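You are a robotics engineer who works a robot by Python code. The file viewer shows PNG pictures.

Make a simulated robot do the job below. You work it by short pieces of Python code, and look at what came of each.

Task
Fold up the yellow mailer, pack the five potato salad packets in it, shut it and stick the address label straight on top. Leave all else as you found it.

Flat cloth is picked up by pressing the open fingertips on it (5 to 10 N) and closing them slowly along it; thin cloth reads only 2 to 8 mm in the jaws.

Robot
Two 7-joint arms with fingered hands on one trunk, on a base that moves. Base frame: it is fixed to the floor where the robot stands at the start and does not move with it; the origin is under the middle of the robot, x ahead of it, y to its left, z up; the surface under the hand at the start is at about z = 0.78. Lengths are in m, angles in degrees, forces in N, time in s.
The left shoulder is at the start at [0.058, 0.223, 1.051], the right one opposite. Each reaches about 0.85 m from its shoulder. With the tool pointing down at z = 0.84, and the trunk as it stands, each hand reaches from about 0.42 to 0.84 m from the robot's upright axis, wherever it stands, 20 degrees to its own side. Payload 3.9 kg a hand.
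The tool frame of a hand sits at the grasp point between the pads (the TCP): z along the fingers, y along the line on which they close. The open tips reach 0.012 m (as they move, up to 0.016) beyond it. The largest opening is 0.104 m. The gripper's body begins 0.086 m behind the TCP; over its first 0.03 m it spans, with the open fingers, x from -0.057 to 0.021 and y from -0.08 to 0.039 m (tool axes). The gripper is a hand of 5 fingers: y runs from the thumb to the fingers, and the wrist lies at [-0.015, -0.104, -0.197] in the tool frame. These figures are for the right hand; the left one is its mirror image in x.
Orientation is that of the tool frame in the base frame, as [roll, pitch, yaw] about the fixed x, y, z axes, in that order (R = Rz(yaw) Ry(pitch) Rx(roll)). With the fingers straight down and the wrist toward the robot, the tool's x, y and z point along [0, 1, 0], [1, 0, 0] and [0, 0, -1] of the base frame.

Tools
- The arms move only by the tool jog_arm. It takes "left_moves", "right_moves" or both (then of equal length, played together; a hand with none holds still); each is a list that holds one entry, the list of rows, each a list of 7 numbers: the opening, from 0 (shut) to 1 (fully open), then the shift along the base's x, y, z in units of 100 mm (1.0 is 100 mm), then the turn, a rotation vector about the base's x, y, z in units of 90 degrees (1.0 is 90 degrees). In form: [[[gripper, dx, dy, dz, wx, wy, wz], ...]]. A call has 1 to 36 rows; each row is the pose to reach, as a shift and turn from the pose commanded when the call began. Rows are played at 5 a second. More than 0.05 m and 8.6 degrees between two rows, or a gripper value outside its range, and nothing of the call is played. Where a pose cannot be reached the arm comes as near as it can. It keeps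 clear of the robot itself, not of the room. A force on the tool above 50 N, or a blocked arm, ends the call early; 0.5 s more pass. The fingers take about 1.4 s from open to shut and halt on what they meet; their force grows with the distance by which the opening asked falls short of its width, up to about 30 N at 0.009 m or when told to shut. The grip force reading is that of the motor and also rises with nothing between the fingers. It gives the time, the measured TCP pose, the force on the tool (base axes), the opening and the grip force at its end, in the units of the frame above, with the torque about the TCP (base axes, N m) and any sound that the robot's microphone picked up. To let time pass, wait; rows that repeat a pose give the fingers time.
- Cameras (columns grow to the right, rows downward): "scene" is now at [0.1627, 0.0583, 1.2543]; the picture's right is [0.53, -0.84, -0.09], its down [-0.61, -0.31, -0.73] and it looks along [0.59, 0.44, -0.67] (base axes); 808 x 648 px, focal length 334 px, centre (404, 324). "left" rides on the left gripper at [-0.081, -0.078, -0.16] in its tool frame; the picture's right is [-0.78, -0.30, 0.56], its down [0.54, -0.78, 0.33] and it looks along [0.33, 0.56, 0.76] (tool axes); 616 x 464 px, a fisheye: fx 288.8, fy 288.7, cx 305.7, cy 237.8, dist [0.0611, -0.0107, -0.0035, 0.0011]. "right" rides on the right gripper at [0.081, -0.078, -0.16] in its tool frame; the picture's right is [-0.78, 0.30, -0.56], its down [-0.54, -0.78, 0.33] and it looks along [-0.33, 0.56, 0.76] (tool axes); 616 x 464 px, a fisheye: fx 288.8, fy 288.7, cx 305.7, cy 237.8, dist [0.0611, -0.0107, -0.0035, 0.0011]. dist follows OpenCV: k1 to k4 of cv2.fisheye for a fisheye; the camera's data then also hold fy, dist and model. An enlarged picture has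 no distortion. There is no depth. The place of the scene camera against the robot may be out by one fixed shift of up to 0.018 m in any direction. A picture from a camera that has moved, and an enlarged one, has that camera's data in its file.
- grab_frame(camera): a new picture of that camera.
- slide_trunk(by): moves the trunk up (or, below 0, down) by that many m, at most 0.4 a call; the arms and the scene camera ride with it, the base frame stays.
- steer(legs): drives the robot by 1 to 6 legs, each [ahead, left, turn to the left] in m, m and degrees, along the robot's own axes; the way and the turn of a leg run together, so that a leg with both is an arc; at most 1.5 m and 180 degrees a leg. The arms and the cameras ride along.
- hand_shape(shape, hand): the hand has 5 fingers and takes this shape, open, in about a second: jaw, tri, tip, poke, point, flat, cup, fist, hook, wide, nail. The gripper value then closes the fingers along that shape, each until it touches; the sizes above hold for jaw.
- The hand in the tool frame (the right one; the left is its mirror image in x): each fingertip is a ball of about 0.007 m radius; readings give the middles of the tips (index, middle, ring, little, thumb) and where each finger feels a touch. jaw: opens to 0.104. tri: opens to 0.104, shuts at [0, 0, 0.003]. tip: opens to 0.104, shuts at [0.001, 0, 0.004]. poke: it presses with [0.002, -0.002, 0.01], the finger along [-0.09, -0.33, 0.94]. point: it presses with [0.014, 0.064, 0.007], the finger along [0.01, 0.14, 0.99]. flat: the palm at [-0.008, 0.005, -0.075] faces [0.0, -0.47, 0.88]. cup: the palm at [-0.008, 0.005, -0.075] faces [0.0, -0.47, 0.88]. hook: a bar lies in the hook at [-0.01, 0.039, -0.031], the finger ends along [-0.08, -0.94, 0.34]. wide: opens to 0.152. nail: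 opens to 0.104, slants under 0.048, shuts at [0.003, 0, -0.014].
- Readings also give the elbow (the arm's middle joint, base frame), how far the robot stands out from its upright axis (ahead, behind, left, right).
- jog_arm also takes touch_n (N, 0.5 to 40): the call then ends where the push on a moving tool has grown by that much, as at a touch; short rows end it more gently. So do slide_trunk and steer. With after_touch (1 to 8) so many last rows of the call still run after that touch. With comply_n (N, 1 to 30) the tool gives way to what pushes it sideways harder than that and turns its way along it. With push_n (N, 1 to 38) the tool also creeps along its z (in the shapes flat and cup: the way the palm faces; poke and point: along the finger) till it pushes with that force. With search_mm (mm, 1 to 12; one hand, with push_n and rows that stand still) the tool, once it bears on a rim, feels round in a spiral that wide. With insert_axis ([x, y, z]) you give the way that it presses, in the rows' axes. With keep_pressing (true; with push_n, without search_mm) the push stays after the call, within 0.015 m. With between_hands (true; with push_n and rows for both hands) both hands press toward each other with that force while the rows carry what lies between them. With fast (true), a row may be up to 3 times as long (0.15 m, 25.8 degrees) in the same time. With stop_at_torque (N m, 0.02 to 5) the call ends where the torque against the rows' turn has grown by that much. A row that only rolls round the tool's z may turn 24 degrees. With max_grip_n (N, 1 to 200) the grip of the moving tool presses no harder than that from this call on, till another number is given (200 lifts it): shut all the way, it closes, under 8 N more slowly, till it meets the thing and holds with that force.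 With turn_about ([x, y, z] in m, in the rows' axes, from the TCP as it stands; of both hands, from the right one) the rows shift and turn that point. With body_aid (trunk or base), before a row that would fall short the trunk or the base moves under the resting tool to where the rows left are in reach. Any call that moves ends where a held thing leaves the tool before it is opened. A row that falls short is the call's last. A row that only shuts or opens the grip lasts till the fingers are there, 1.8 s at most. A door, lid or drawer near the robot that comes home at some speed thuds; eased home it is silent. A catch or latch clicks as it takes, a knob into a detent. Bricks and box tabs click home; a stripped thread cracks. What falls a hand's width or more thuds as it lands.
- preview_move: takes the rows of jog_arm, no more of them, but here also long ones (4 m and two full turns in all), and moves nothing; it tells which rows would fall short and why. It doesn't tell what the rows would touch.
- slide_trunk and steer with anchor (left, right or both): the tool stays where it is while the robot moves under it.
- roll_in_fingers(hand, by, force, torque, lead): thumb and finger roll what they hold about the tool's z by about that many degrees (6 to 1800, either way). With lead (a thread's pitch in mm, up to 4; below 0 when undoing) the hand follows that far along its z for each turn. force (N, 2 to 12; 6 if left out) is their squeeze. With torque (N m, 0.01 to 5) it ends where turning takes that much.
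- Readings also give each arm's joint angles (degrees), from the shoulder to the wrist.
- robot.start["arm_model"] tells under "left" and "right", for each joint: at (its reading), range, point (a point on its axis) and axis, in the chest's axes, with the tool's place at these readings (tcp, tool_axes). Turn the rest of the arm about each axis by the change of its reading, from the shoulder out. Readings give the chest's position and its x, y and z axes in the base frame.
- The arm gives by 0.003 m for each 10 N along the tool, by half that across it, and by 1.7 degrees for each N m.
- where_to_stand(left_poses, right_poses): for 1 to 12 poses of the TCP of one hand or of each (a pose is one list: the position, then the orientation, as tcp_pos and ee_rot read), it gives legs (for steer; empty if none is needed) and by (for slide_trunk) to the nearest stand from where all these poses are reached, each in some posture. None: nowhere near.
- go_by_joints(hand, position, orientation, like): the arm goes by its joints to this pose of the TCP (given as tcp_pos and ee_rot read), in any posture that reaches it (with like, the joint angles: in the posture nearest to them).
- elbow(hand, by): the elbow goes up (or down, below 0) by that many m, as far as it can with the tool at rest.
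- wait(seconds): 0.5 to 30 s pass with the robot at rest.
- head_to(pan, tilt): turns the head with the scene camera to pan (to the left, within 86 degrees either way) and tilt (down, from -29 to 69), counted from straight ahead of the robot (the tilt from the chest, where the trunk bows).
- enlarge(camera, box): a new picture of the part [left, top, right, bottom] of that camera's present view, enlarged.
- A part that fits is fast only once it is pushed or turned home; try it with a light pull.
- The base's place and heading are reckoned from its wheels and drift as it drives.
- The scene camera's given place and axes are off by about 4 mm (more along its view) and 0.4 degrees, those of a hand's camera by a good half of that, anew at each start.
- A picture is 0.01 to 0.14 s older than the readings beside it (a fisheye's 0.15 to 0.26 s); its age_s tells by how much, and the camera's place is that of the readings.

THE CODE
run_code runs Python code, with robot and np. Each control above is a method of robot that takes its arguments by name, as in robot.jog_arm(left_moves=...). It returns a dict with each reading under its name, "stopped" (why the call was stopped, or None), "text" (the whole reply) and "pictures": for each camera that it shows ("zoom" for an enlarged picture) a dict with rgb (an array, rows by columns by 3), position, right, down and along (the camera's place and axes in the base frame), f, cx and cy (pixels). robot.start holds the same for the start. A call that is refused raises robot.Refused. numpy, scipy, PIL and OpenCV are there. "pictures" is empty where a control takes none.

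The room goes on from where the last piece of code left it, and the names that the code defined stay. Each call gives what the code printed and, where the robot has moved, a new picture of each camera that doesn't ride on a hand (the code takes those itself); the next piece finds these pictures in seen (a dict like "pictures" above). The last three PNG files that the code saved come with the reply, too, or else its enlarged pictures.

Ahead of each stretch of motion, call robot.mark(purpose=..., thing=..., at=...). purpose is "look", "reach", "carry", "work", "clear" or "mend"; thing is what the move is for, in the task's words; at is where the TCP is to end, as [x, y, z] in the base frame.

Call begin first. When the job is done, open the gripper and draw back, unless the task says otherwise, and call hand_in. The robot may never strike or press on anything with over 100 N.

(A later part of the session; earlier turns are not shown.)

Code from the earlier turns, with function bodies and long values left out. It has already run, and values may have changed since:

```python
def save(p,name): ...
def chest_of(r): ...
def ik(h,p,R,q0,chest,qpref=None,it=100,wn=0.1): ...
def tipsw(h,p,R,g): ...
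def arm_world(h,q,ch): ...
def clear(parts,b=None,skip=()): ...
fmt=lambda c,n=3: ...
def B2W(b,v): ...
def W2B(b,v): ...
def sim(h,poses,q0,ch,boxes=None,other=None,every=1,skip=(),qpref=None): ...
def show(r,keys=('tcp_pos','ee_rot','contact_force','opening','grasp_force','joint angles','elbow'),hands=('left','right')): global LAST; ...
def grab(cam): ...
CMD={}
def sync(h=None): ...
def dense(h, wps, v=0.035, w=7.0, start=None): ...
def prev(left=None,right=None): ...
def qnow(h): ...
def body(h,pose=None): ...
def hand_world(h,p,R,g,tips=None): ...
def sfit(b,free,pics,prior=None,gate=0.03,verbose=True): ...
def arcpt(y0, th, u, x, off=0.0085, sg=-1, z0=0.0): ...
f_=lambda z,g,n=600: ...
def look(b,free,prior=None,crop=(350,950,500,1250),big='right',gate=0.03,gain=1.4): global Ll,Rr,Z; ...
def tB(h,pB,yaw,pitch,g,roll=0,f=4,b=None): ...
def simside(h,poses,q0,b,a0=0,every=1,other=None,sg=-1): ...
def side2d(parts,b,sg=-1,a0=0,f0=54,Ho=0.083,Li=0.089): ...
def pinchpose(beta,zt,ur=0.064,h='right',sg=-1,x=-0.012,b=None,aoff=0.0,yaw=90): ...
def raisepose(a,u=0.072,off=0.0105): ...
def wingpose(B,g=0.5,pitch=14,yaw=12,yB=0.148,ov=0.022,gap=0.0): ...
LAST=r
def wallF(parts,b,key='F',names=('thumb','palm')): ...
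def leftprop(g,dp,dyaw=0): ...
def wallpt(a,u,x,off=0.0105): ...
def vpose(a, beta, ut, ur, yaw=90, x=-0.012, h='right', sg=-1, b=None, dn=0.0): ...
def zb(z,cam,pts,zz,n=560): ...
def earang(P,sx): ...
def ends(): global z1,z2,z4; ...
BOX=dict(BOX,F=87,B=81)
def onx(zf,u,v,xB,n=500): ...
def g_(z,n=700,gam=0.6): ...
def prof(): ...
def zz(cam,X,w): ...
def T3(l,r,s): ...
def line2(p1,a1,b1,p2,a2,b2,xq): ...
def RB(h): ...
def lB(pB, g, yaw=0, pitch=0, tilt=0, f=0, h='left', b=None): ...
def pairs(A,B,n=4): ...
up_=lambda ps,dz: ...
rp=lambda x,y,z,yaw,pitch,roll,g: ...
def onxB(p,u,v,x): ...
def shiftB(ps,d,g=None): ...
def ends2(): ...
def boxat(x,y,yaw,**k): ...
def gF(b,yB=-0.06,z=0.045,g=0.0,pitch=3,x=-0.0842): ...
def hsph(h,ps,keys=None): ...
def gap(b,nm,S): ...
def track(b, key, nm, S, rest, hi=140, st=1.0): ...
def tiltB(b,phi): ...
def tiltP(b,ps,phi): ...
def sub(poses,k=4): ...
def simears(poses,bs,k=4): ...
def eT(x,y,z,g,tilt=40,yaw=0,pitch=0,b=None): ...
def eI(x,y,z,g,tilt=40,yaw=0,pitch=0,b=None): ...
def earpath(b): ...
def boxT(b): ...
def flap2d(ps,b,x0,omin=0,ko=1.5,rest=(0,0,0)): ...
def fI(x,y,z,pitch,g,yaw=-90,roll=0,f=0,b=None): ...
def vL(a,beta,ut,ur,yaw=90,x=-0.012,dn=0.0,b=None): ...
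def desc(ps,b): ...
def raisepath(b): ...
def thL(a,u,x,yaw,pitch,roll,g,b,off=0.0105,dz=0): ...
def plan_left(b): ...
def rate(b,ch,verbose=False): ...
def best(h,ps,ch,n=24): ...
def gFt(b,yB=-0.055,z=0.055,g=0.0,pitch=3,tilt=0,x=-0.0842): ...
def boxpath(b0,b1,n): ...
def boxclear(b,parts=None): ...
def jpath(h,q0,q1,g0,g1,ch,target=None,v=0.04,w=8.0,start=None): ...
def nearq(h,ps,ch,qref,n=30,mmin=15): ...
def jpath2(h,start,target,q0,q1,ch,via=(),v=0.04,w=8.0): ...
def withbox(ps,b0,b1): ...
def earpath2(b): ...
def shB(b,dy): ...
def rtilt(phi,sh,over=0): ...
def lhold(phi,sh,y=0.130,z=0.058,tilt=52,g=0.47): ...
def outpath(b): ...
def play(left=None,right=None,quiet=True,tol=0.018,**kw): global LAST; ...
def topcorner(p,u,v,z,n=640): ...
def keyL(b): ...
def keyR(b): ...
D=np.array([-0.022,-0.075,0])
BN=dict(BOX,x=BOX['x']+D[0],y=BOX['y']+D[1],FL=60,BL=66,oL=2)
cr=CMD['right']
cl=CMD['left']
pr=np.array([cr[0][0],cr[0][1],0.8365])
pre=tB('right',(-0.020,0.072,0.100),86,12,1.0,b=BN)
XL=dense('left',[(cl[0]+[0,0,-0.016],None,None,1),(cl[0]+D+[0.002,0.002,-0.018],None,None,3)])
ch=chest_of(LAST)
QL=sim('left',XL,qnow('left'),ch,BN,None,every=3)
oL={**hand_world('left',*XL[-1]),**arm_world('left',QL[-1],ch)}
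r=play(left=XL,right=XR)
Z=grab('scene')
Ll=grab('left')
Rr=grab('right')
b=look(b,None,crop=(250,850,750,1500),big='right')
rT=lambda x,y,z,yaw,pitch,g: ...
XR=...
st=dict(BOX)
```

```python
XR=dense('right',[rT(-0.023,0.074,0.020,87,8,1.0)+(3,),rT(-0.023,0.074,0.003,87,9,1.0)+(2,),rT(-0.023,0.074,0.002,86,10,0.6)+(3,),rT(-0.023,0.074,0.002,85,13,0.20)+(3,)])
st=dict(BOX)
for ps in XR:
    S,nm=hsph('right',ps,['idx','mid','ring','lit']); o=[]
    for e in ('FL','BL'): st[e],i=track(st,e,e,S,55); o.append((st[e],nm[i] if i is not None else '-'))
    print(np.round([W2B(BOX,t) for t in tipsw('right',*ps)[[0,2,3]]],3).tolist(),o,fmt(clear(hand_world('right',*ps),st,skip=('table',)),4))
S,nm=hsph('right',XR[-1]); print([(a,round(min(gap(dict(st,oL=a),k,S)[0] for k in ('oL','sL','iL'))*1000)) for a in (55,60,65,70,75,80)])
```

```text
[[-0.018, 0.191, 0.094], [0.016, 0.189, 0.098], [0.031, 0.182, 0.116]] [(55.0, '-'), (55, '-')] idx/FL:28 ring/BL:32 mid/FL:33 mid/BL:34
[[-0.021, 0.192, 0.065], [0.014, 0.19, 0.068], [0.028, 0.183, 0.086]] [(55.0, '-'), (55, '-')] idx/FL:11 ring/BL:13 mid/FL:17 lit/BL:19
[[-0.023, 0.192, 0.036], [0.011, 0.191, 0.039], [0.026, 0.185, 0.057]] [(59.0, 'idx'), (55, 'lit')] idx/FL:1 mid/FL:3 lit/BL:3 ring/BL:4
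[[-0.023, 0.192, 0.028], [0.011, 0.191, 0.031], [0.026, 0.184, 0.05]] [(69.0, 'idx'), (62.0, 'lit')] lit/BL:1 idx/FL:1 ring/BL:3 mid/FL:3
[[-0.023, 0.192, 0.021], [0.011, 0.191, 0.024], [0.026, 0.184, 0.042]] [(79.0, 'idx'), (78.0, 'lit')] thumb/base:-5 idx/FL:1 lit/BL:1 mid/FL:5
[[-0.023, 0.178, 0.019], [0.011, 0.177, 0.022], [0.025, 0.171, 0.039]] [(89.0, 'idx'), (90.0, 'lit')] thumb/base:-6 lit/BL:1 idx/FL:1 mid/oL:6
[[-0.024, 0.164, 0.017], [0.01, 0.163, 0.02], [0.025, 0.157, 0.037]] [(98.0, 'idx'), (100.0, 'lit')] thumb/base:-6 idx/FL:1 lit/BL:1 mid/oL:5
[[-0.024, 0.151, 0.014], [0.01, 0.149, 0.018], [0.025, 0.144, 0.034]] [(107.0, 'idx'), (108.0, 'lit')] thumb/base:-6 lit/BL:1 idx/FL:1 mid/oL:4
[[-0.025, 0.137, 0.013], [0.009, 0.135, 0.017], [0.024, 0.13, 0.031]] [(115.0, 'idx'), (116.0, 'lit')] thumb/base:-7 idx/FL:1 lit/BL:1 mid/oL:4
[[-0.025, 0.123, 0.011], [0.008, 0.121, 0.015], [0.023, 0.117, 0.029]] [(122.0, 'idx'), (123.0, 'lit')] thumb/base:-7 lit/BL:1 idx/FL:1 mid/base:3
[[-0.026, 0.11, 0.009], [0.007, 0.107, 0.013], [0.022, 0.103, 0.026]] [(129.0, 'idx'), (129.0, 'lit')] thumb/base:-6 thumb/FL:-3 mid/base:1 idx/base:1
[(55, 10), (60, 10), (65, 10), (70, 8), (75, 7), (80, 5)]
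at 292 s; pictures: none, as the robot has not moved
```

```python
XR=dense('right',[rT(-0.023,0.074,0.020,87,8,1.0)+(3,),rT(-0.023,0.074,0.003,87,9,1.0)+(2,),rT(-0.023,0.074,0.002,86,10,0.6)+(3,),rT(-0.023,0.074,0.001,86,12,0.30)+(3,)])
robot.mark(purpose='work',thing='yellow mailer: hold both left ears in',at=[float(v) for v in XR[-1][0]])
r=play(right=XR); show(r)
Z=grab('scene'); Ll=grab('left'); Rr=grab('right')
b=sfit(dict(BOX,FL=120,BL=120),['x','y','yaw','oL'],[Z,Ll,Rr],gate=0.025)
b=look(b,None,crop=(250,850,750,1500),big='right')
```

```text
[right is [-2.  2. 12.] mm off its aim]
t 295.0 stopped: None
  left tcp_pos [0.2743, 0.5074, 0.7672] ee_rot [59.6, 87.8, 36.3] contact [0.0, 0.2, -0.3] opening 0.0083 grasp_f 0.1 joint a [-25.3, -2.8, -6.8, 99.3, -5.7, 20.4, 88.8] elbow [-0.2217, 0.4259, 0.8612]
  right tcp_pos [0.3763, 0.4732, 0.8032] ee_rot [168.7, 0.7, -124.0] contact [-3.5, 2.0, 16.5] opening 0.0793 grasp_f 5.0 joint a [74.3, 9.1, -90.8, 51.8, 127.8, -73.8, -95.7] elbow [0.3579, 0.1487, 1.0541]
  > right_touch: [[0.0122, 0.0299, -0.0513], -, -, [-0.0496, 0.032, -0.0506], [0.002, -0.0376, 0.0128]]
  > right joints allow a turn about the tool's z of: [60.0, -30.0]
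Traceback (most recent call last):
  File "code19", line 2, in grab
    def grab(cam): return fix(robot.grab_frame(camera=cam)['pictures'][cam],cam)
                          ~~~^^^^^^^^^^^^^^^^^^^^^^^^^^^^^^^^^^^^^^^^^^^^^^^^^^^
  File "code44", line 5, in fix
    r=r or LAST; q=_fix0(p,cam,r); q['raw']=p; q['cam']=cam; q['rd']={k:r[k] for k in ('left_tcp_pos','left_ee_rot','right_tcp_pos','right_ee_rot','robot x, y, heading')}; return q
                   ~~~~~^^^^^^^^^
  File "code13", line 8, in fix
    R0_=pose_of(st,cam)[1]; R1_=pose_of(r or LAST,cam)[1]
        ~~~~~~~^^^^^^^^
  File "code10", line 3, in pose_of
    return np.array(r[h+'_tcp_pos']), Rot.from_euler('xyz',r[h+'_ee_rot'],degrees=True).as_matrix()
                    ~^^^^^^^^^^^^^^
KeyError: 'left_tcp_pos'
at 295 s; pictures: scene
```

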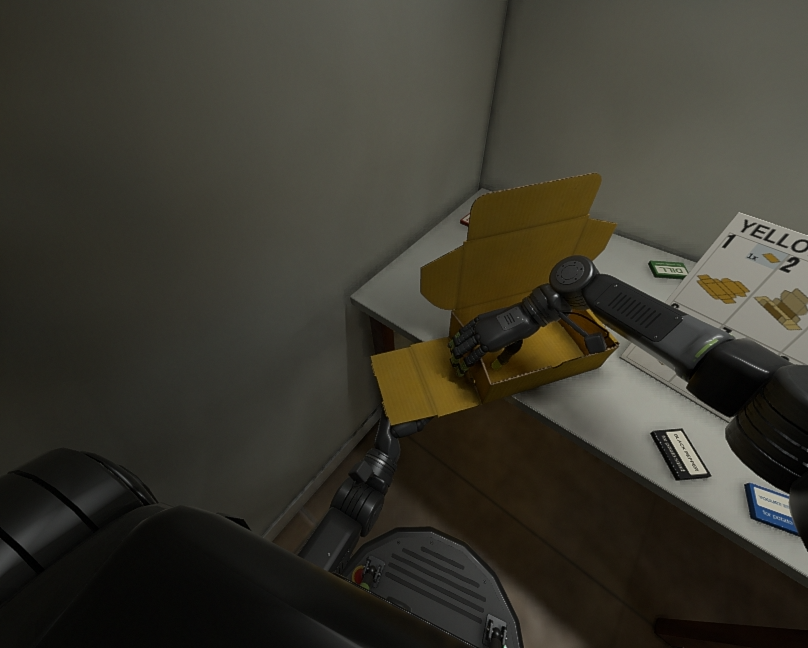

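```python
st=robot.start
Z=grab('scene'); Ll=grab('left'); Rr=grab('right')
b=sfit(dict(BOX,FL=105,BL=105),['x','y','yaw','oL'],[Z,Ll,Rr],gate=0.025)
b=look(b,None,crop=(350,950,750,1500),big='right'); print(LAST['right_fingertips'])
z=zz('scene',B2W(BOX,(0,0.11,0.04)),55); z2=zz('left',B2W(BOX,(0,0.12,0.04)),70); save(np.hstack([g_(z,800),f_(z2,2,800)]),'c.png')
```

```text
sfit {'x': '0.4732±0.8', 'y': '0.4406±0.5', 'yaw': '59.6±0.3', 'oL': '4.8±0.3'} n [232, 292, 346] med 2.0 in2mm 49%
left [[-0.031, 0.203, -0.01], [-0.031, 0.203, -0.026], [-0.029, 0.207, -0.043], [-0.03, 0.218, -0.057], [-0.055, 0.201, -0.015]]
right [[-0.024, 0.146, 0.024], [-0.008, 0.146, 0.026], [0.01, 0.141, 0.028], [0.024, 0.148, 0.049], [-0.023, 0.069, 0.009]]
[[0.0063, 0.0452, 0.0052], [-0.0103, 0.0469, 0.0039], [-0.0284, 0.0438, 0.0009], [-0.0422, 0.0552, -0.0175], [0.0003, -0.0325, 0.0047]]
at 295 s; pictures: a.png, b.png, c.png
```

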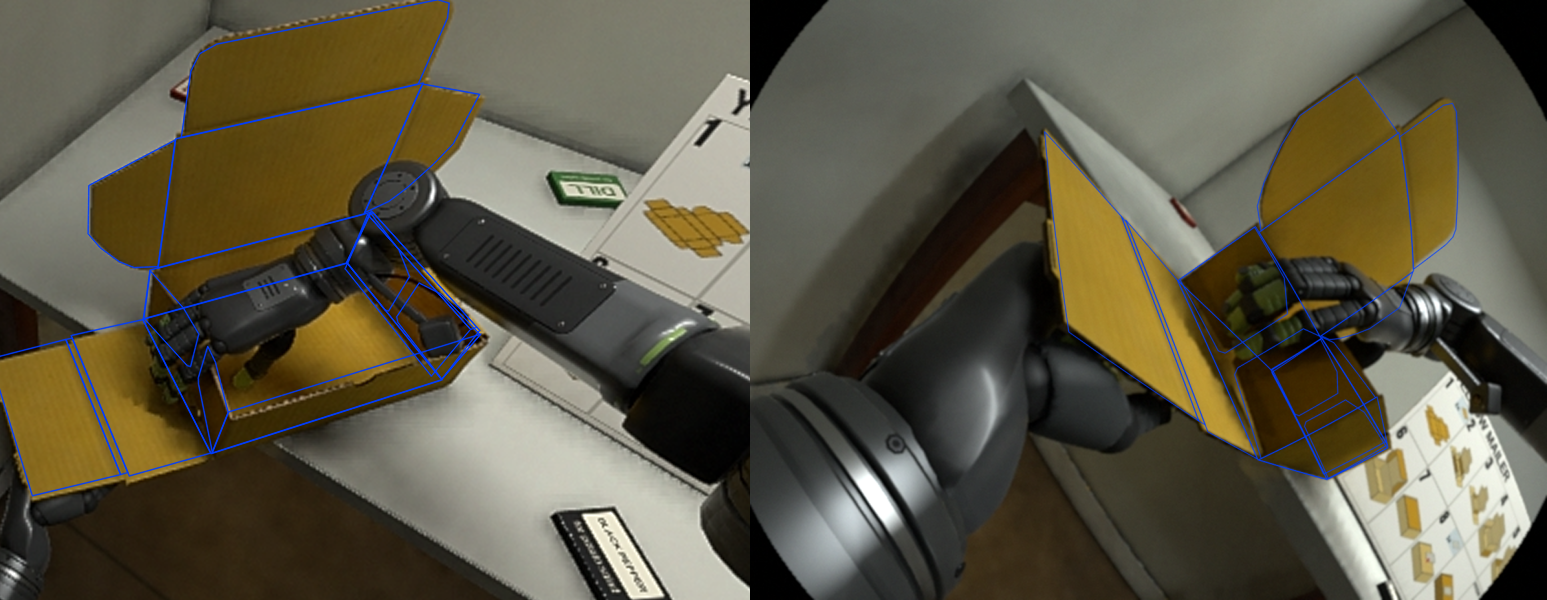

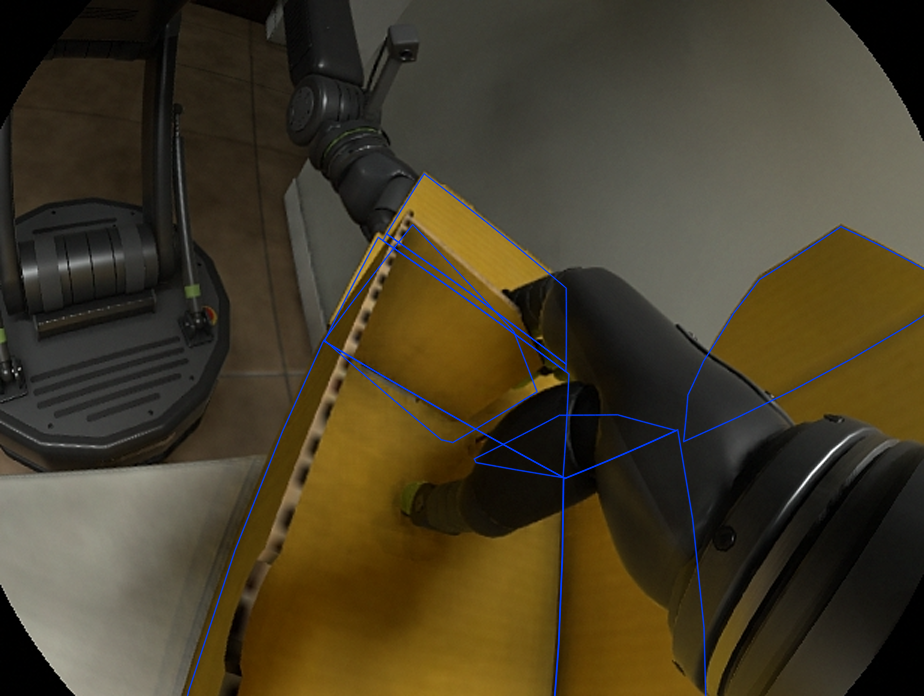

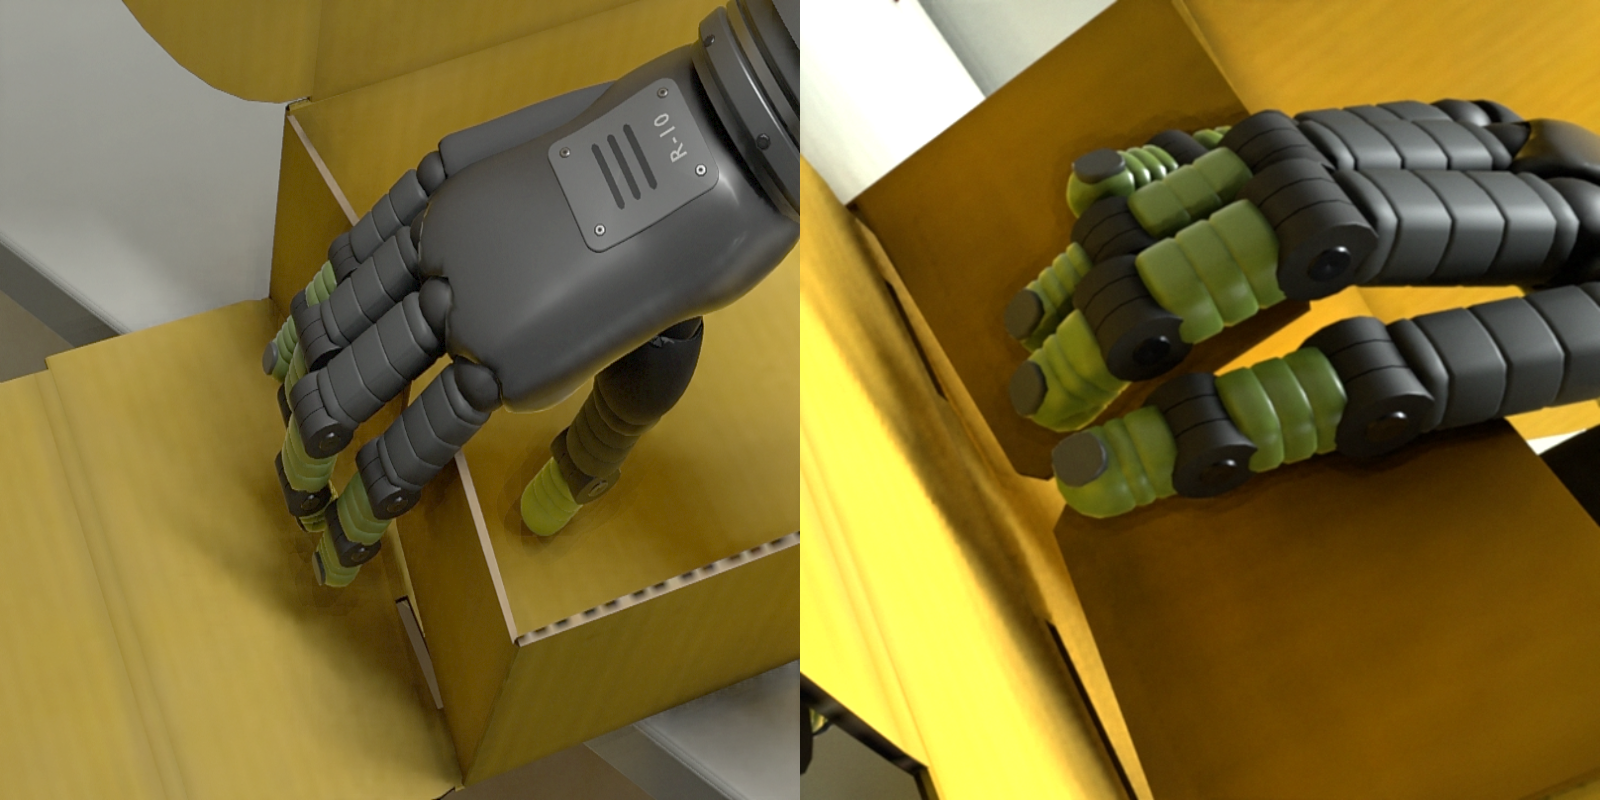

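```python
BOX.update(x=0.473,y=0.4408,yaw=59.5); BW=BOX
def ixL(a,u,x,yaw,pitch,roll,g,b=None,off=0.0105):
    return tB('left',arcpt(0.1262,a,u,x,off=off,sg=1),yaw,pitch,g,roll,f=0,b=b or BOX)
sync('left')
XL=dense('left',[ixL(12,0.072,-0.028,-84,91,88,0.08)+(3,),ixL(28,0.071,-0.026,-85,90,86,0.08)+(4,)])
robot.mark(purpose='work',thing='yellow mailer: raise the left side wall',at=[float(v) for v in XL[-1][0]])
r=play(left=XL); show(r)
Z=grab('scene'); Ll=grab('left'); Rr=grab('right')
b=sfit(dict(BOX,FL=110,BL=110,oL=28),['x','y','yaw','oL'],[Z,Ll,Rr],gate=0.025)
b=look(b,None,crop=(350,950,750,1500),big='left'); print(LAST['right_fingertips'])
z=zz('scene',B2W(BOX,(0,0.11,0.04)),55); z2=zz('right',B2W(BOX,(-0.03,0.11,0.04)),70); save(np.hstack([g_(z,800),f_(z2,2,800)]),'c.png')
```

```text
[left is [ 4.  3. -1.] mm off its aim]
t 296.9 stopped: None
  left tcp_pos [0.2884, 0.5117, 0.7993] ee_rot [88.0, 86.0, 62.4] contact [-0.8, 0.1, -1.5] opening 0.0086 grasp_f 0.1 joint a [-24.2, 0.9, -9.0, 105.6, -2.2, 13.8, 85.8] elbow [-0.2201, 0.4473, 0.8553]
  right tcp_pos [0.38, 0.4708, 0.8003] ee_rot [168.6, 0.7, -124.1] contact [1.7, -2.4, 10.7] opening 0.0403 grasp_f 4.8 joint a [74.1, 9.4, -90.6, 51.5, 127.8, -74.0, -96.2] elbow [0.3601, 0.1488, 1.0525]
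  > left_touch: [[-0.0103, 0.0109, 0.0118], -, -, -, -]
  > right_touch: [[0.012, 0.0269, -0.0559], -, -, [-0.0487, 0.0311, -0.0536], [0.0041, -0.0272, 0.0109]]
  > left joints allow a turn about the tool's z of: [290.0, -170.0]
sfit {'x': '0.474±0.9', 'y': '0.4402±0.6', 'yaw': '60.0±0.3', 'oL': '29.7±0.2'} n [239, 333, 403] med 2.1 in2mm 49%
left [[-0.02, 0.194, 0.022], [-0.018, 0.193, 0.006], [-0.016, 0.198, -0.011], [-0.015, 0.21, -0.024], [-0.043, 0.193, 0.017]]
right [[-0.024, 0.124, 0.018], [-0.008, 0.123, 0.02], [0.008, 0.118, 0.022], [0.026, 0.146, 0.047], [-0.022, 0.074, 0.011]]
[[0.005, 0.0266, 0.0043], [-0.0106, 0.0267, 0.0024], [-0.027, 0.024, 0.0007], [-0.0429, 0.0577, -0.0184], [0.0001, -0.0237, 0.002]]
at 297 s; pictures: scene, a.png, b.png, c.png
```

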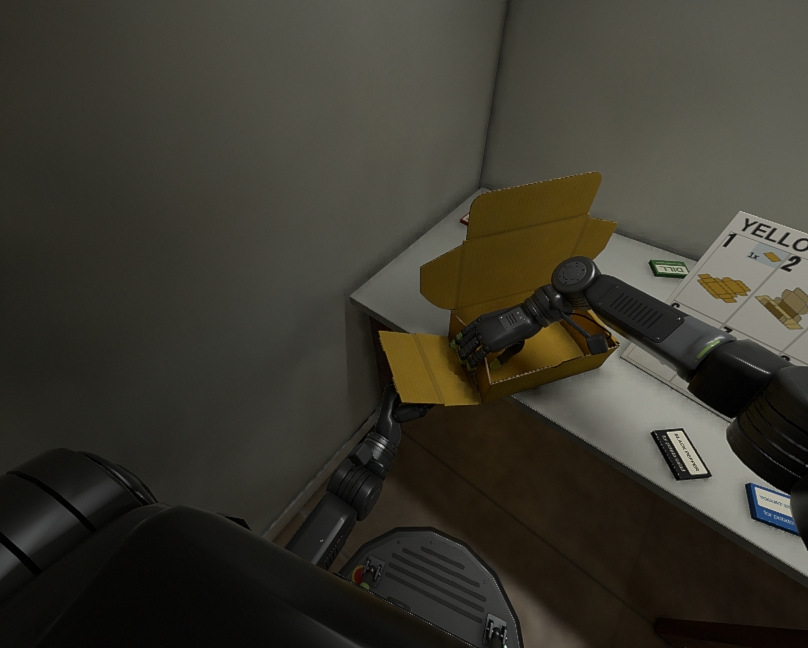

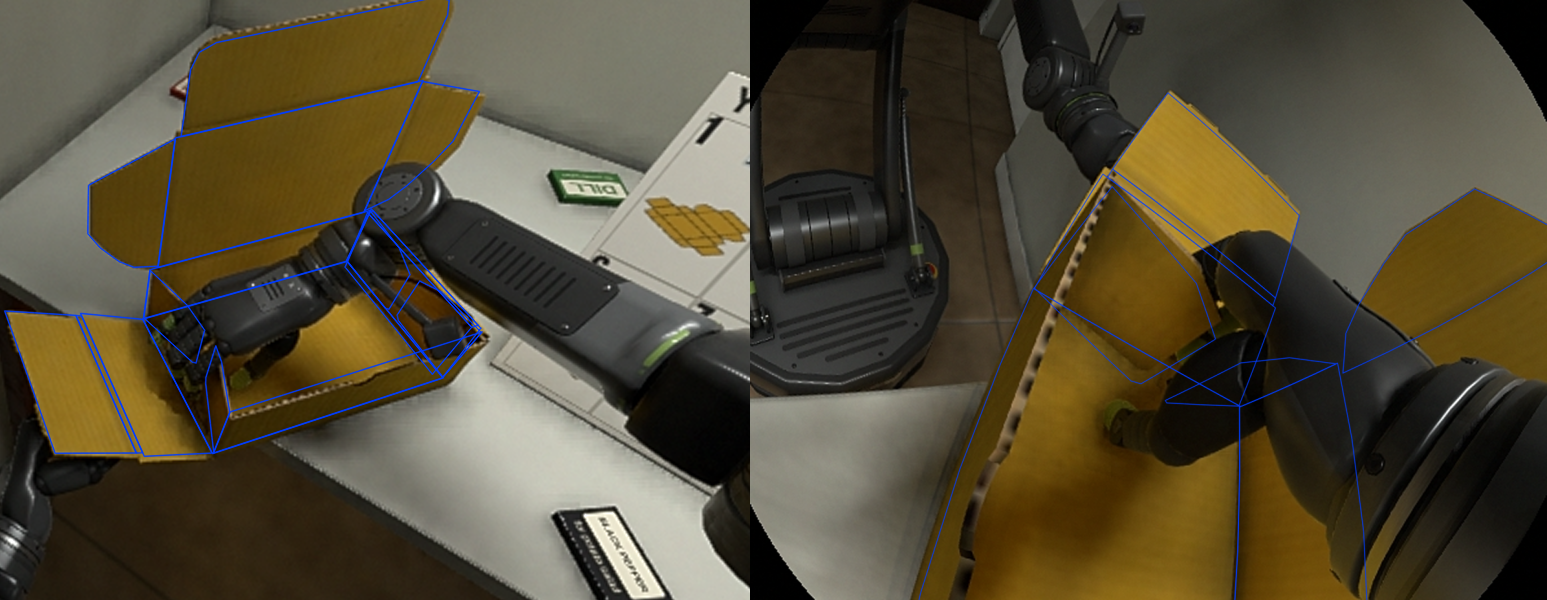

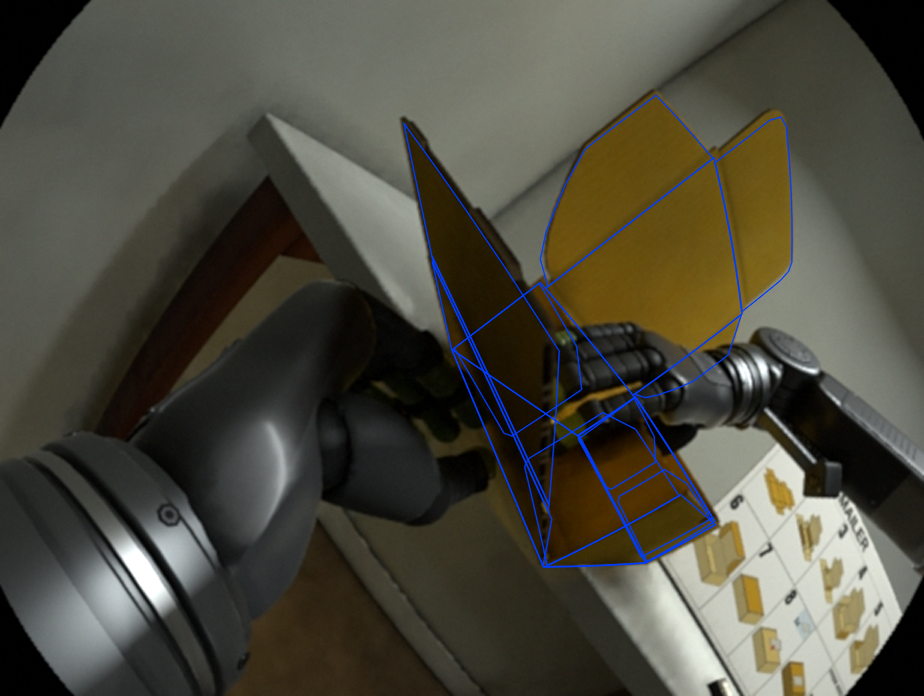

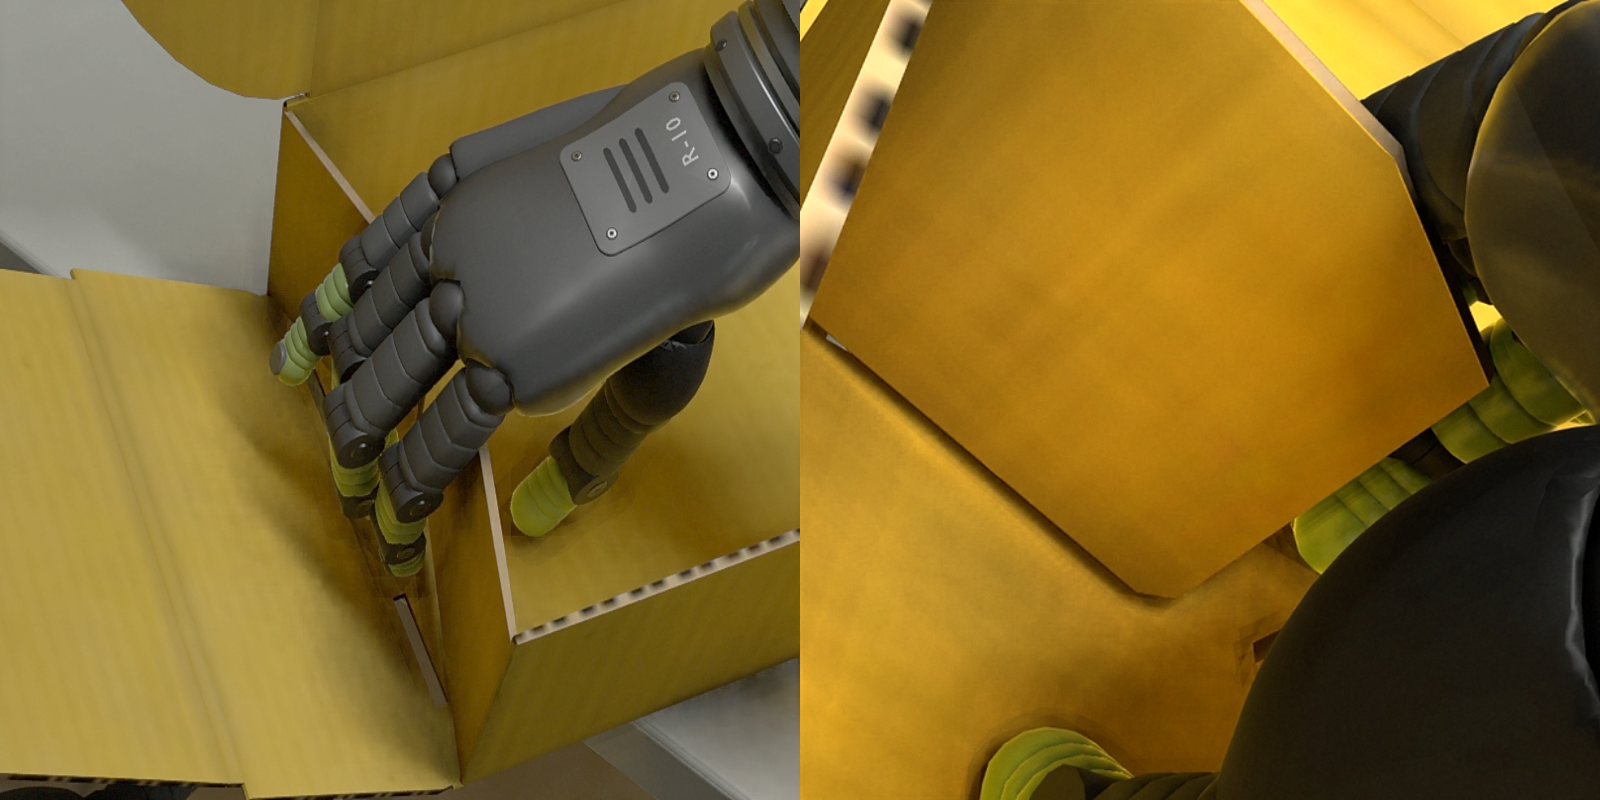

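```python
import inspect
BOX.update(x=0.474,y=0.440,yaw=60,oL=30,FL=102,BL=102,sL=0,iL=0)
b=look(BOX,None,crop=(250,850,750,1500),big='left')
print(LAST['text'])
```

```text
left [[-0.02, 0.194, 0.022], [-0.018, 0.194, 0.006], [-0.016, 0.198, -0.011], [-0.015, 0.21, -0.024], [-0.043, 0.193, 0.017]]
right [[-0.023, 0.124, 0.018], [-0.008, 0.123, 0.02], [0.008, 0.118, 0.022], [0.026, 0.147, 0.047], [-0.022, 0.074, 0.011]]
time: 296.9
left_tcp_pos: [0.2884, 0.5117, 0.7993]
left_ee_rot: [88.0, 86.0, 62.4]
left_contact_force: [-0.8, 0.1, -1.5]
left_moment: [0.0, 0.05, 0.06]
left_opening: 0.0086
left_grasp_force: 0.1
left_shape: jaw
left_fingertips: [[-0.0053, 0.0112, 0.0037], [0.011, 0.0116, 0.004], [0.0279, 0.0127, -0.0002], [0.0417, 0.0135, -0.0119], [-0.0011, -0.0123, 0.0026]]
left_touch: [[-0.0103, 0.0109, 0.0118], -, -, -, -]
left_joint angles: [-24.2, 0.9, -9.0, 105.6, -2.2, 13.8, 85.8]
left_elbow: [-0.2201, 0.4473, 0.8553]
right_tcp_pos: [0.38, 0.4708, 0.8003]
right_ee_rot: [168.6, 0.7, -124.1]
right_contact_force: [1.7, -2.4, 10.7]
right_moment: [-0.17, -0.24, 0.04]
right_opening: 0.0403
right_grasp_force: 4.8
right_shape: jaw
right_fingertips: [[0.005, 0.0266, 0.0043], [-0.0106, 0.0267, 0.0024], [-0.027, 0.024, 0.0007], [-0.0429, 0.0577, -0.0184], [0.0001, -0.0237, 0.002]]
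right_touch: [[0.012, 0.0269, -0.0559], -, -, [-0.0487, 0.0311, -0.0536], [0.0041, -0.0272, 0.0109]]
right_joint angles: [74.1, 9.4, -90.6, 51.5, 127.8, -74.0, -96.2]
right_elbow: [0.3601, 0.1488, 1.0525]
left joints allow a turn about the tool's z of: [290.0, -170.0]
trunk travel left (down, up): [-0.274, 0.118]
robot x, y, heading: [-0.0443, 0.2753, 20.0]
stands out: [0.616, 0.383, 0.28, 0.324]
chest position: [-0.0587, 0.2673, 1.1584]
chest axes: [[0.9374, 0.3445, -0.051], [-0.345, 0.9386, 0.0001], [0.0479, 0.0175, 0.9987]]
head pan, tilt: [22.0, 48.0]
at 297 s; pictures: a.png, b.png
```

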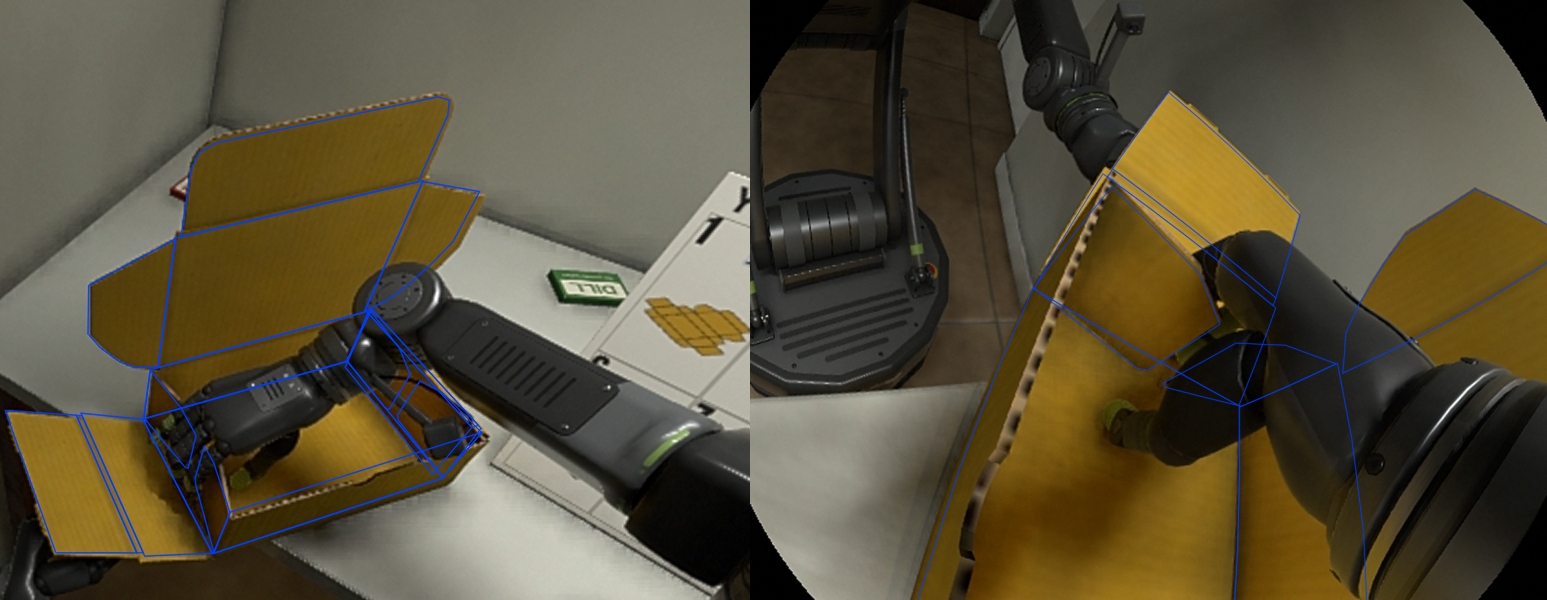

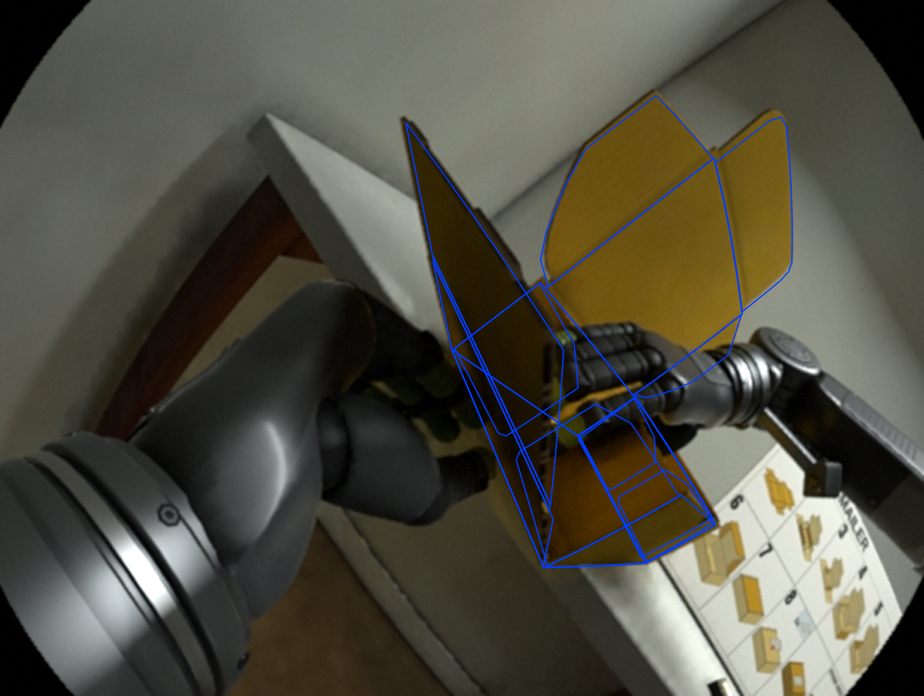

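```python
ps=tB('right',(-0.022,0.074,0.011),86,12,0.30)
H_=hand_world('right',*ps); print({k:len(v) for k,v in H_.items()})
def maxflap(ps,keys=None,extra=None):
    S,nm=hsph('right',ps,keys)
    for o in range(30,100):
        bb=dict(BOX,oL=o)
        d=min(gap(bb,k,S)[0] for k in ('oL','sL','iL'))
        if d<0: return o,nm[gap(bb,'oL',S)[1]],np.round(W2B(BOX,S[gap(bb,'oL',S)[1],:3]),3)
    return 100,None,None
ch=chest_of(LAST); q=qnow('right')
for pitch in (12,20,25,30,35):
    for g in (0.3,0.2,0.1):
        ps=tB('right',(-0.022,0.074,0.011),86,pitch,g)
        qq,e=ik('right',ps[0],ps[1],q,ch,it=60,wn=0.02)
        parts={**hand_world('right',*ps),**arm_world('right',qq,ch)}
        print(pitch,g,maxflap(ps),np.round([W2B(BOX,t) for t in tipsw('right',*ps)][3],3),'e%.0f'%(e*1000),np.round(np.degrees(qq)).astype(int),fmt(clear(parts,BOX,('base','table','FL','BL','oL')),3))
```

```text
{'idx': 20, 'mid': 20, 'ring': 20, 'lit': 18, 'thumb': 18, 'palm': 32, 'wrist': 5, 'cam': 11}
12 0.3 (76, 'idx', array([-0.026,  0.126,  0.036])) [0.023 0.114 0.037] e0 [ 74   8 -90  48 128 -76 -97] thumb/F:42 palm/lid:44 wrist/lid:44
12 0.2 (86, 'idx', array([-0.028,  0.12 ,  0.057])) [0.022 0.105 0.035] e0 [ 74   8 -90  47 129 -77 -98] thumb/F:42 palm/lid:44 wrist/lid:45
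12 0.1 (94, 'idx', array([-0.028,  0.113,  0.054])) [0.022 0.095 0.032] e0 [ 74   8 -90  46 129 -77 -98] thumb/F:41 idx/F:44 palm/lid:45
20 0.3 (84, 'idx', array([-0.026,  0.122,  0.042])) [0.023 0.11  0.043] e0 [  72    6  -87   40  133  -82 -103] thumb/F:41 idx/F:45 palm/lid:45
20 0.2 (93, 'idx', array([-0.028,  0.113,  0.063])) [0.022 0.101 0.039] e0 [  72    6  -87   39  133  -83 -104] thumb/F:40 idx/F:44 wrist/iR:45
20 0.1 (99, 'idx', array([-0.029,  0.106,  0.059])) [0.021 0.092 0.035] e0 [  72    6  -87   37  133  -84 -105] thumb/F:40 wrist/iR:41 wrist/sR:41
25 0.3 (88, 'idx', array([-0.026,  0.119,  0.046])) [0.023 0.107 0.046] e0 [  70    4  -85   34  136  -86 -107] wrist/iR:31 wrist/sR:31 wrist/oR:34
25 0.2 (97, 'idx', array([-0.029,  0.108,  0.066])) [0.022 0.098 0.042] e0 [  70    4  -85   32  136  -87 -108] wrist/iR:27 wrist/sR:27 wrist/oR:30
25 0.1 (100, None, None) [0.021 0.09  0.037] e0 [  70    3  -85   30  136  -89 -109] wrist/iR:23 wrist/sR:23 wrist/oR:26
30 0.3 (92, 'idx', array([-0.026,  0.116,  0.05 ])) [0.022 0.104 0.049] e0 [  69    1  -83   25  139  -92 -111] wrist/iR:13 wrist/sR:13 wrist/oR:15
30 0.2 (100, None, None) [0.022 0.096 0.044] e0 [  70    0  -83   21  139  -94 -113] wrist/iR:9 wrist/sR:9 wrist/oR:11
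30 0.1 (100, None, None) [0.021 0.087 0.038] e0 [  70   -2  -83   16  139  -96 -115] wrist/iR:5 wrist/sR:5 wrist/oR:7
35 0.3 (96, 'idx', array([-0.026,  0.112,  0.054])) [0.022 0.1   0.052] e2 [  69   -6  -82    7  141 -102 -118] wrist/iR:-5 wrist/sR:-5 wrist/oR:-3
35 0.2 (100, None, None) [0.022 0.093 0.046] e10 [  69   -3  -82   14  141  -99 -116] wrist/iR:-9 wrist/sR:-9 wrist/oR:-7
35 0.1 (100, None, None) [0.021 0.085 0.04 ] e10 [  68    0  -82   19  141  -97 -115] wrist/sR:-12 wrist/iR:-12 wrist/oR:-11
at 297 s; pictures: none, as the robot has not moved
```

```python
ch=chest_of(LAST)
pl=dense('left',[ixL(a,0.070,-0.020,-85,90,86,0.08) for a in (36,42,48,54)],v=0.01)
pr=dense('right',[tB('right',(-0.023,0.074,0.001),86,p_,g_) for p_,g_ in ((15,0.30),(18,0.29),(20,0.27),(22,0.26))],v=0.02)
print(len(pl),len(pr))
Q=sim('left',pl+[ixL(a,0.070,-0.020,-85,90,86,0.08) for a in (62,70,78,84)],qnow('left'),ch,[dict(BOX,oL=a) for a in list(np.linspace(36,54,len(pl)))+[62,70,78,84]])
Q=sim('right',pr,qnow('right'),ch,BOX,skip=('base','table'))
```

```text
5 4
0 [0.288 0.509 0.805] e0 [-24   0  -9 106  -2  13  86] m23 | idx/oL:8 idx/sL:11 thumb/oL:13 idx/iL:14
1 [0.292 0.509 0.809] e0 [-24   0  -9 107  -2  12  85] m23 | idx/oL:8 idx/sL:12 thumb/oL:13 idx/iL:16
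2 [0.295 0.507 0.815] e0 [-24   0  -9 108  -3  10  85] m23 | idx/oL:6 thumb/oL:10 idx/sL:11 idx/iL:15
3 [0.299 0.505 0.821] e0 [-23  -1  -9 109  -3   9  85] m22 | idx/oL:4 thumb/oL:8 idx/sL:9 idx/iL:14
4 [0.304 0.503 0.827] e0 [-23  -2 -10 110  -3   8  84] m21 | idx/oL:2 thumb/oL:6 idx/sL:8 mid/oL:12
5 [0.31  0.499 0.833] e0 [-22  -2 -10 110  -4   7  84] m21 | idx/oL:2 thumb/oL:5 idx/sL:8 mid/oL:10
6 [0.317 0.495 0.838] e0 [-21  -4 -10 111  -4   5  83] m19 | idx/oL:2 thumb/oL:4 idx/sL:8 mid/oL:8
7 [0.325 0.49  0.842] e0 [-20  -5 -11 110  -4   4  83] m18 | idx/oL:2 thumb/oL:3 mid/oL:6 idx/sL:8
8 [0.331 0.487 0.845] e0 [-20  -6 -11 110  -5   4  82] m17 | thumb/oL:2 idx/oL:2 mid/oL:4 idx/sL:8
0 [0.38  0.469 0.793] e0 [  72    7  -89   44  130  -78 -100] m30 | idx/FL:-10 lit/BL:-9 mid/FL:-9 ring/BL:-5
1 [0.381 0.469 0.794] e0 [  71    6  -88   41  132  -80 -103] m29 | idx/FL:-10 mid/FL:-9 lit/BL:-9 ring/BL:-6
2 [0.382 0.468 0.794] e0 [  71    6  -87   38  133  -82 -105] m29 | idx/FL:-10 mid/FL:-9 lit/BL:-8 ring/BL:-8
3 [0.383 0.468 0.795] e0 [  70    5  -86   35  134  -84 -106] m28 | mid/FL:-10 idx/FL:-8 ring/BL:-7 lit/BL:-6
at 297 s; pictures: none, as the robot has not moved
```

```python
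pl=dense('left',[ixL(a,0.070,-0.020,-85,90,86,0.08)+(1,) for a in (34,38,42,46,50,54)])
pr=dense('right',[tB('right',(-0.023,0.074,0.001),86,p_,g_)+(1,) for p_,g_ in ((14,0.30),(16,0.29),(18,0.28),(20,0.27),(22,0.26),(22,0.26))])
robot.mark(purpose='work',thing='left side wall of the yellow mailer',at=pl[-1][0].round(3).tolist())
r=play(left=pl,right=pr); show(r)
BOX.update(oL=54,FL=108,BL=108)
b=look(BOX,None,crop=(250,850,750,1500),big='left')
```

```text
[right is [ 2. -3.  4.] mm off its aim]
t 298.7 stopped: None
  left tcp_pos [0.306, 0.5033, 0.8253] ee_rot [86.9, 86.1, 61.4] contact [-1.6, 1.0, -0.9] opening 0.0087 grasp_f 0.0 joint a [-22.7, -0.9, -10.0, 109.4, -2.7, 8.2, 84.5] elbow [-0.2079, 0.441, 0.851]
  right tcp_pos [0.3843, 0.4651, 0.7988] ee_rot [158.2, 0.6, -123.7] contact [-0.4, -0.3, 3.0] opening 0.0274 grasp_f 5.2 joint a [70.4, 6.8, -85.4, 39.5, 133.5, -83.1, -105.4] elbow [0.3475, 0.1561, 1.034]
  > left_touch: [[-0.0105, 0.0122, 0.0123], -, -, -, -]
  > right_touch: [[0.0141, 0.026, -0.0551], -, -, [-0.0493, 0.0347, -0.0486], [0.0032, -0.0137, 0.0091]]
  > left joints allow a turn about the tool's z of: [290.0, -90.0]
  > right joints allow a turn about the tool's z of: [90.0, -10.0]
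left [[-0.018, 0.174, 0.048], [-0.017, 0.174, 0.032], [-0.015, 0.178, 0.015], [-0.014, 0.19, 0.002], [-0.041, 0.174, 0.043]]
right [[-0.028, 0.109, 0.02], [-0.011, 0.109, 0.021], [0.005, 0.104, 0.023], [0.022, 0.134, 0.056], [-0.024, 0.077, 0.01]]
at 299 s; pictures: scene, a.png, b.png
```

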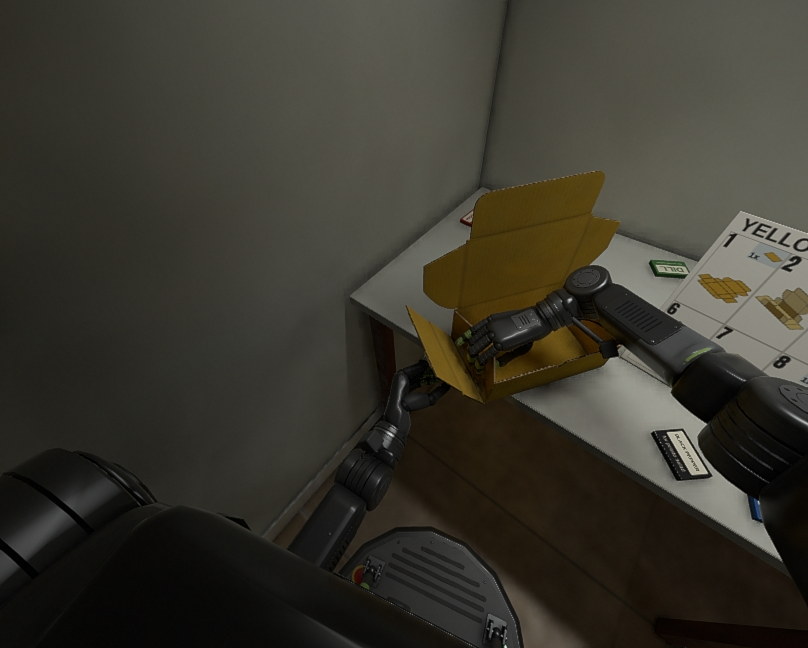

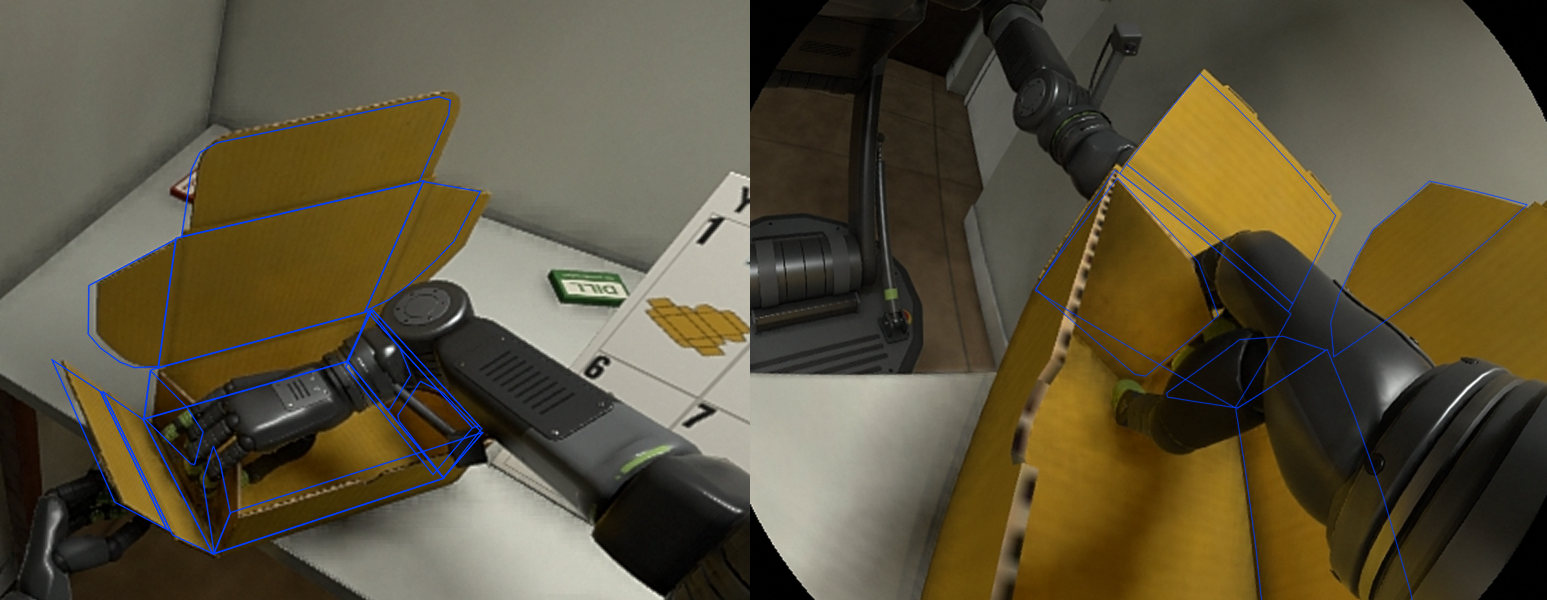

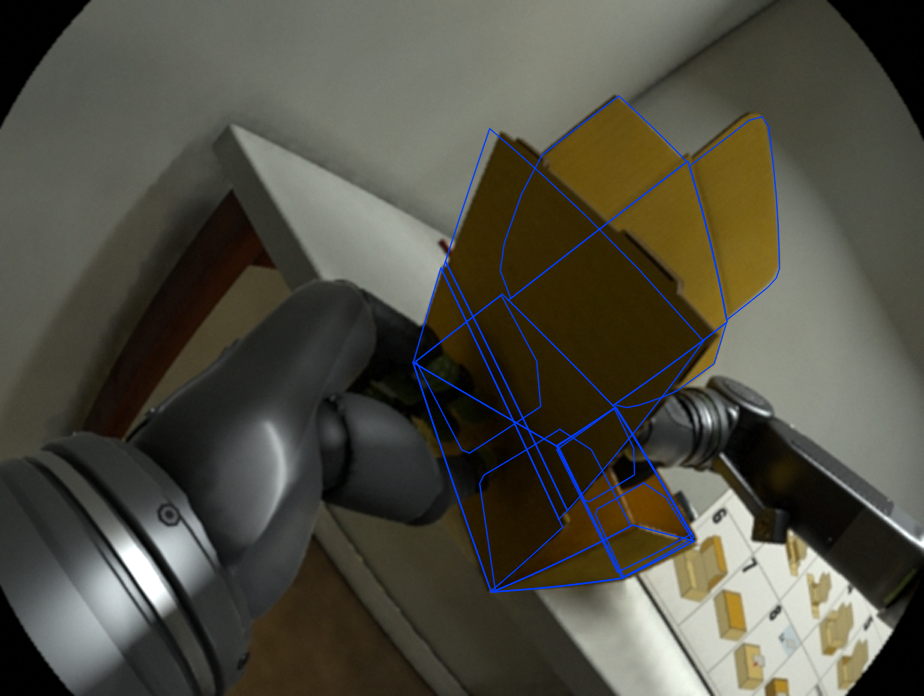

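```python
b=look(BOX,['x','y','yaw','oL','lid'],crop=(250,850,750,1500),big='right')
print(b)
```

```text
sfit {'x': '0.4738±0.8', 'y': '0.439±0.5', 'yaw': '59.7±0.2', 'oL': '56.2±0.3', 'lid': '-2.2±0.3'} n [233, 225, 425] med 1.6 in2mm 54%
left [[-0.018, 0.175, 0.048], [-0.017, 0.174, 0.032], [-0.015, 0.179, 0.015], [-0.014, 0.19, 0.002], [-0.041, 0.174, 0.043]]
right [[-0.028, 0.109, 0.02], [-0.011, 0.11, 0.021], [0.005, 0.104, 0.023], [0.022, 0.134, 0.056], [-0.024, 0.078, 0.01]]
{'x': 0.4738, 'y': 0.439, 'yaw': 59.7, 'F': 88, 'z': 0.783, 'B': 91, 'lid': -2.2, 'wL': 0, 'sR': 90, 'iR': 90, 'FR': 90, 'BR': 90, 'oR': 90, 'FL': 108, 'BL': 108, 'oL': 56.2, 'sL': 0, 'iL': 0}
at 299 s; pictures: a.png, b.png
```

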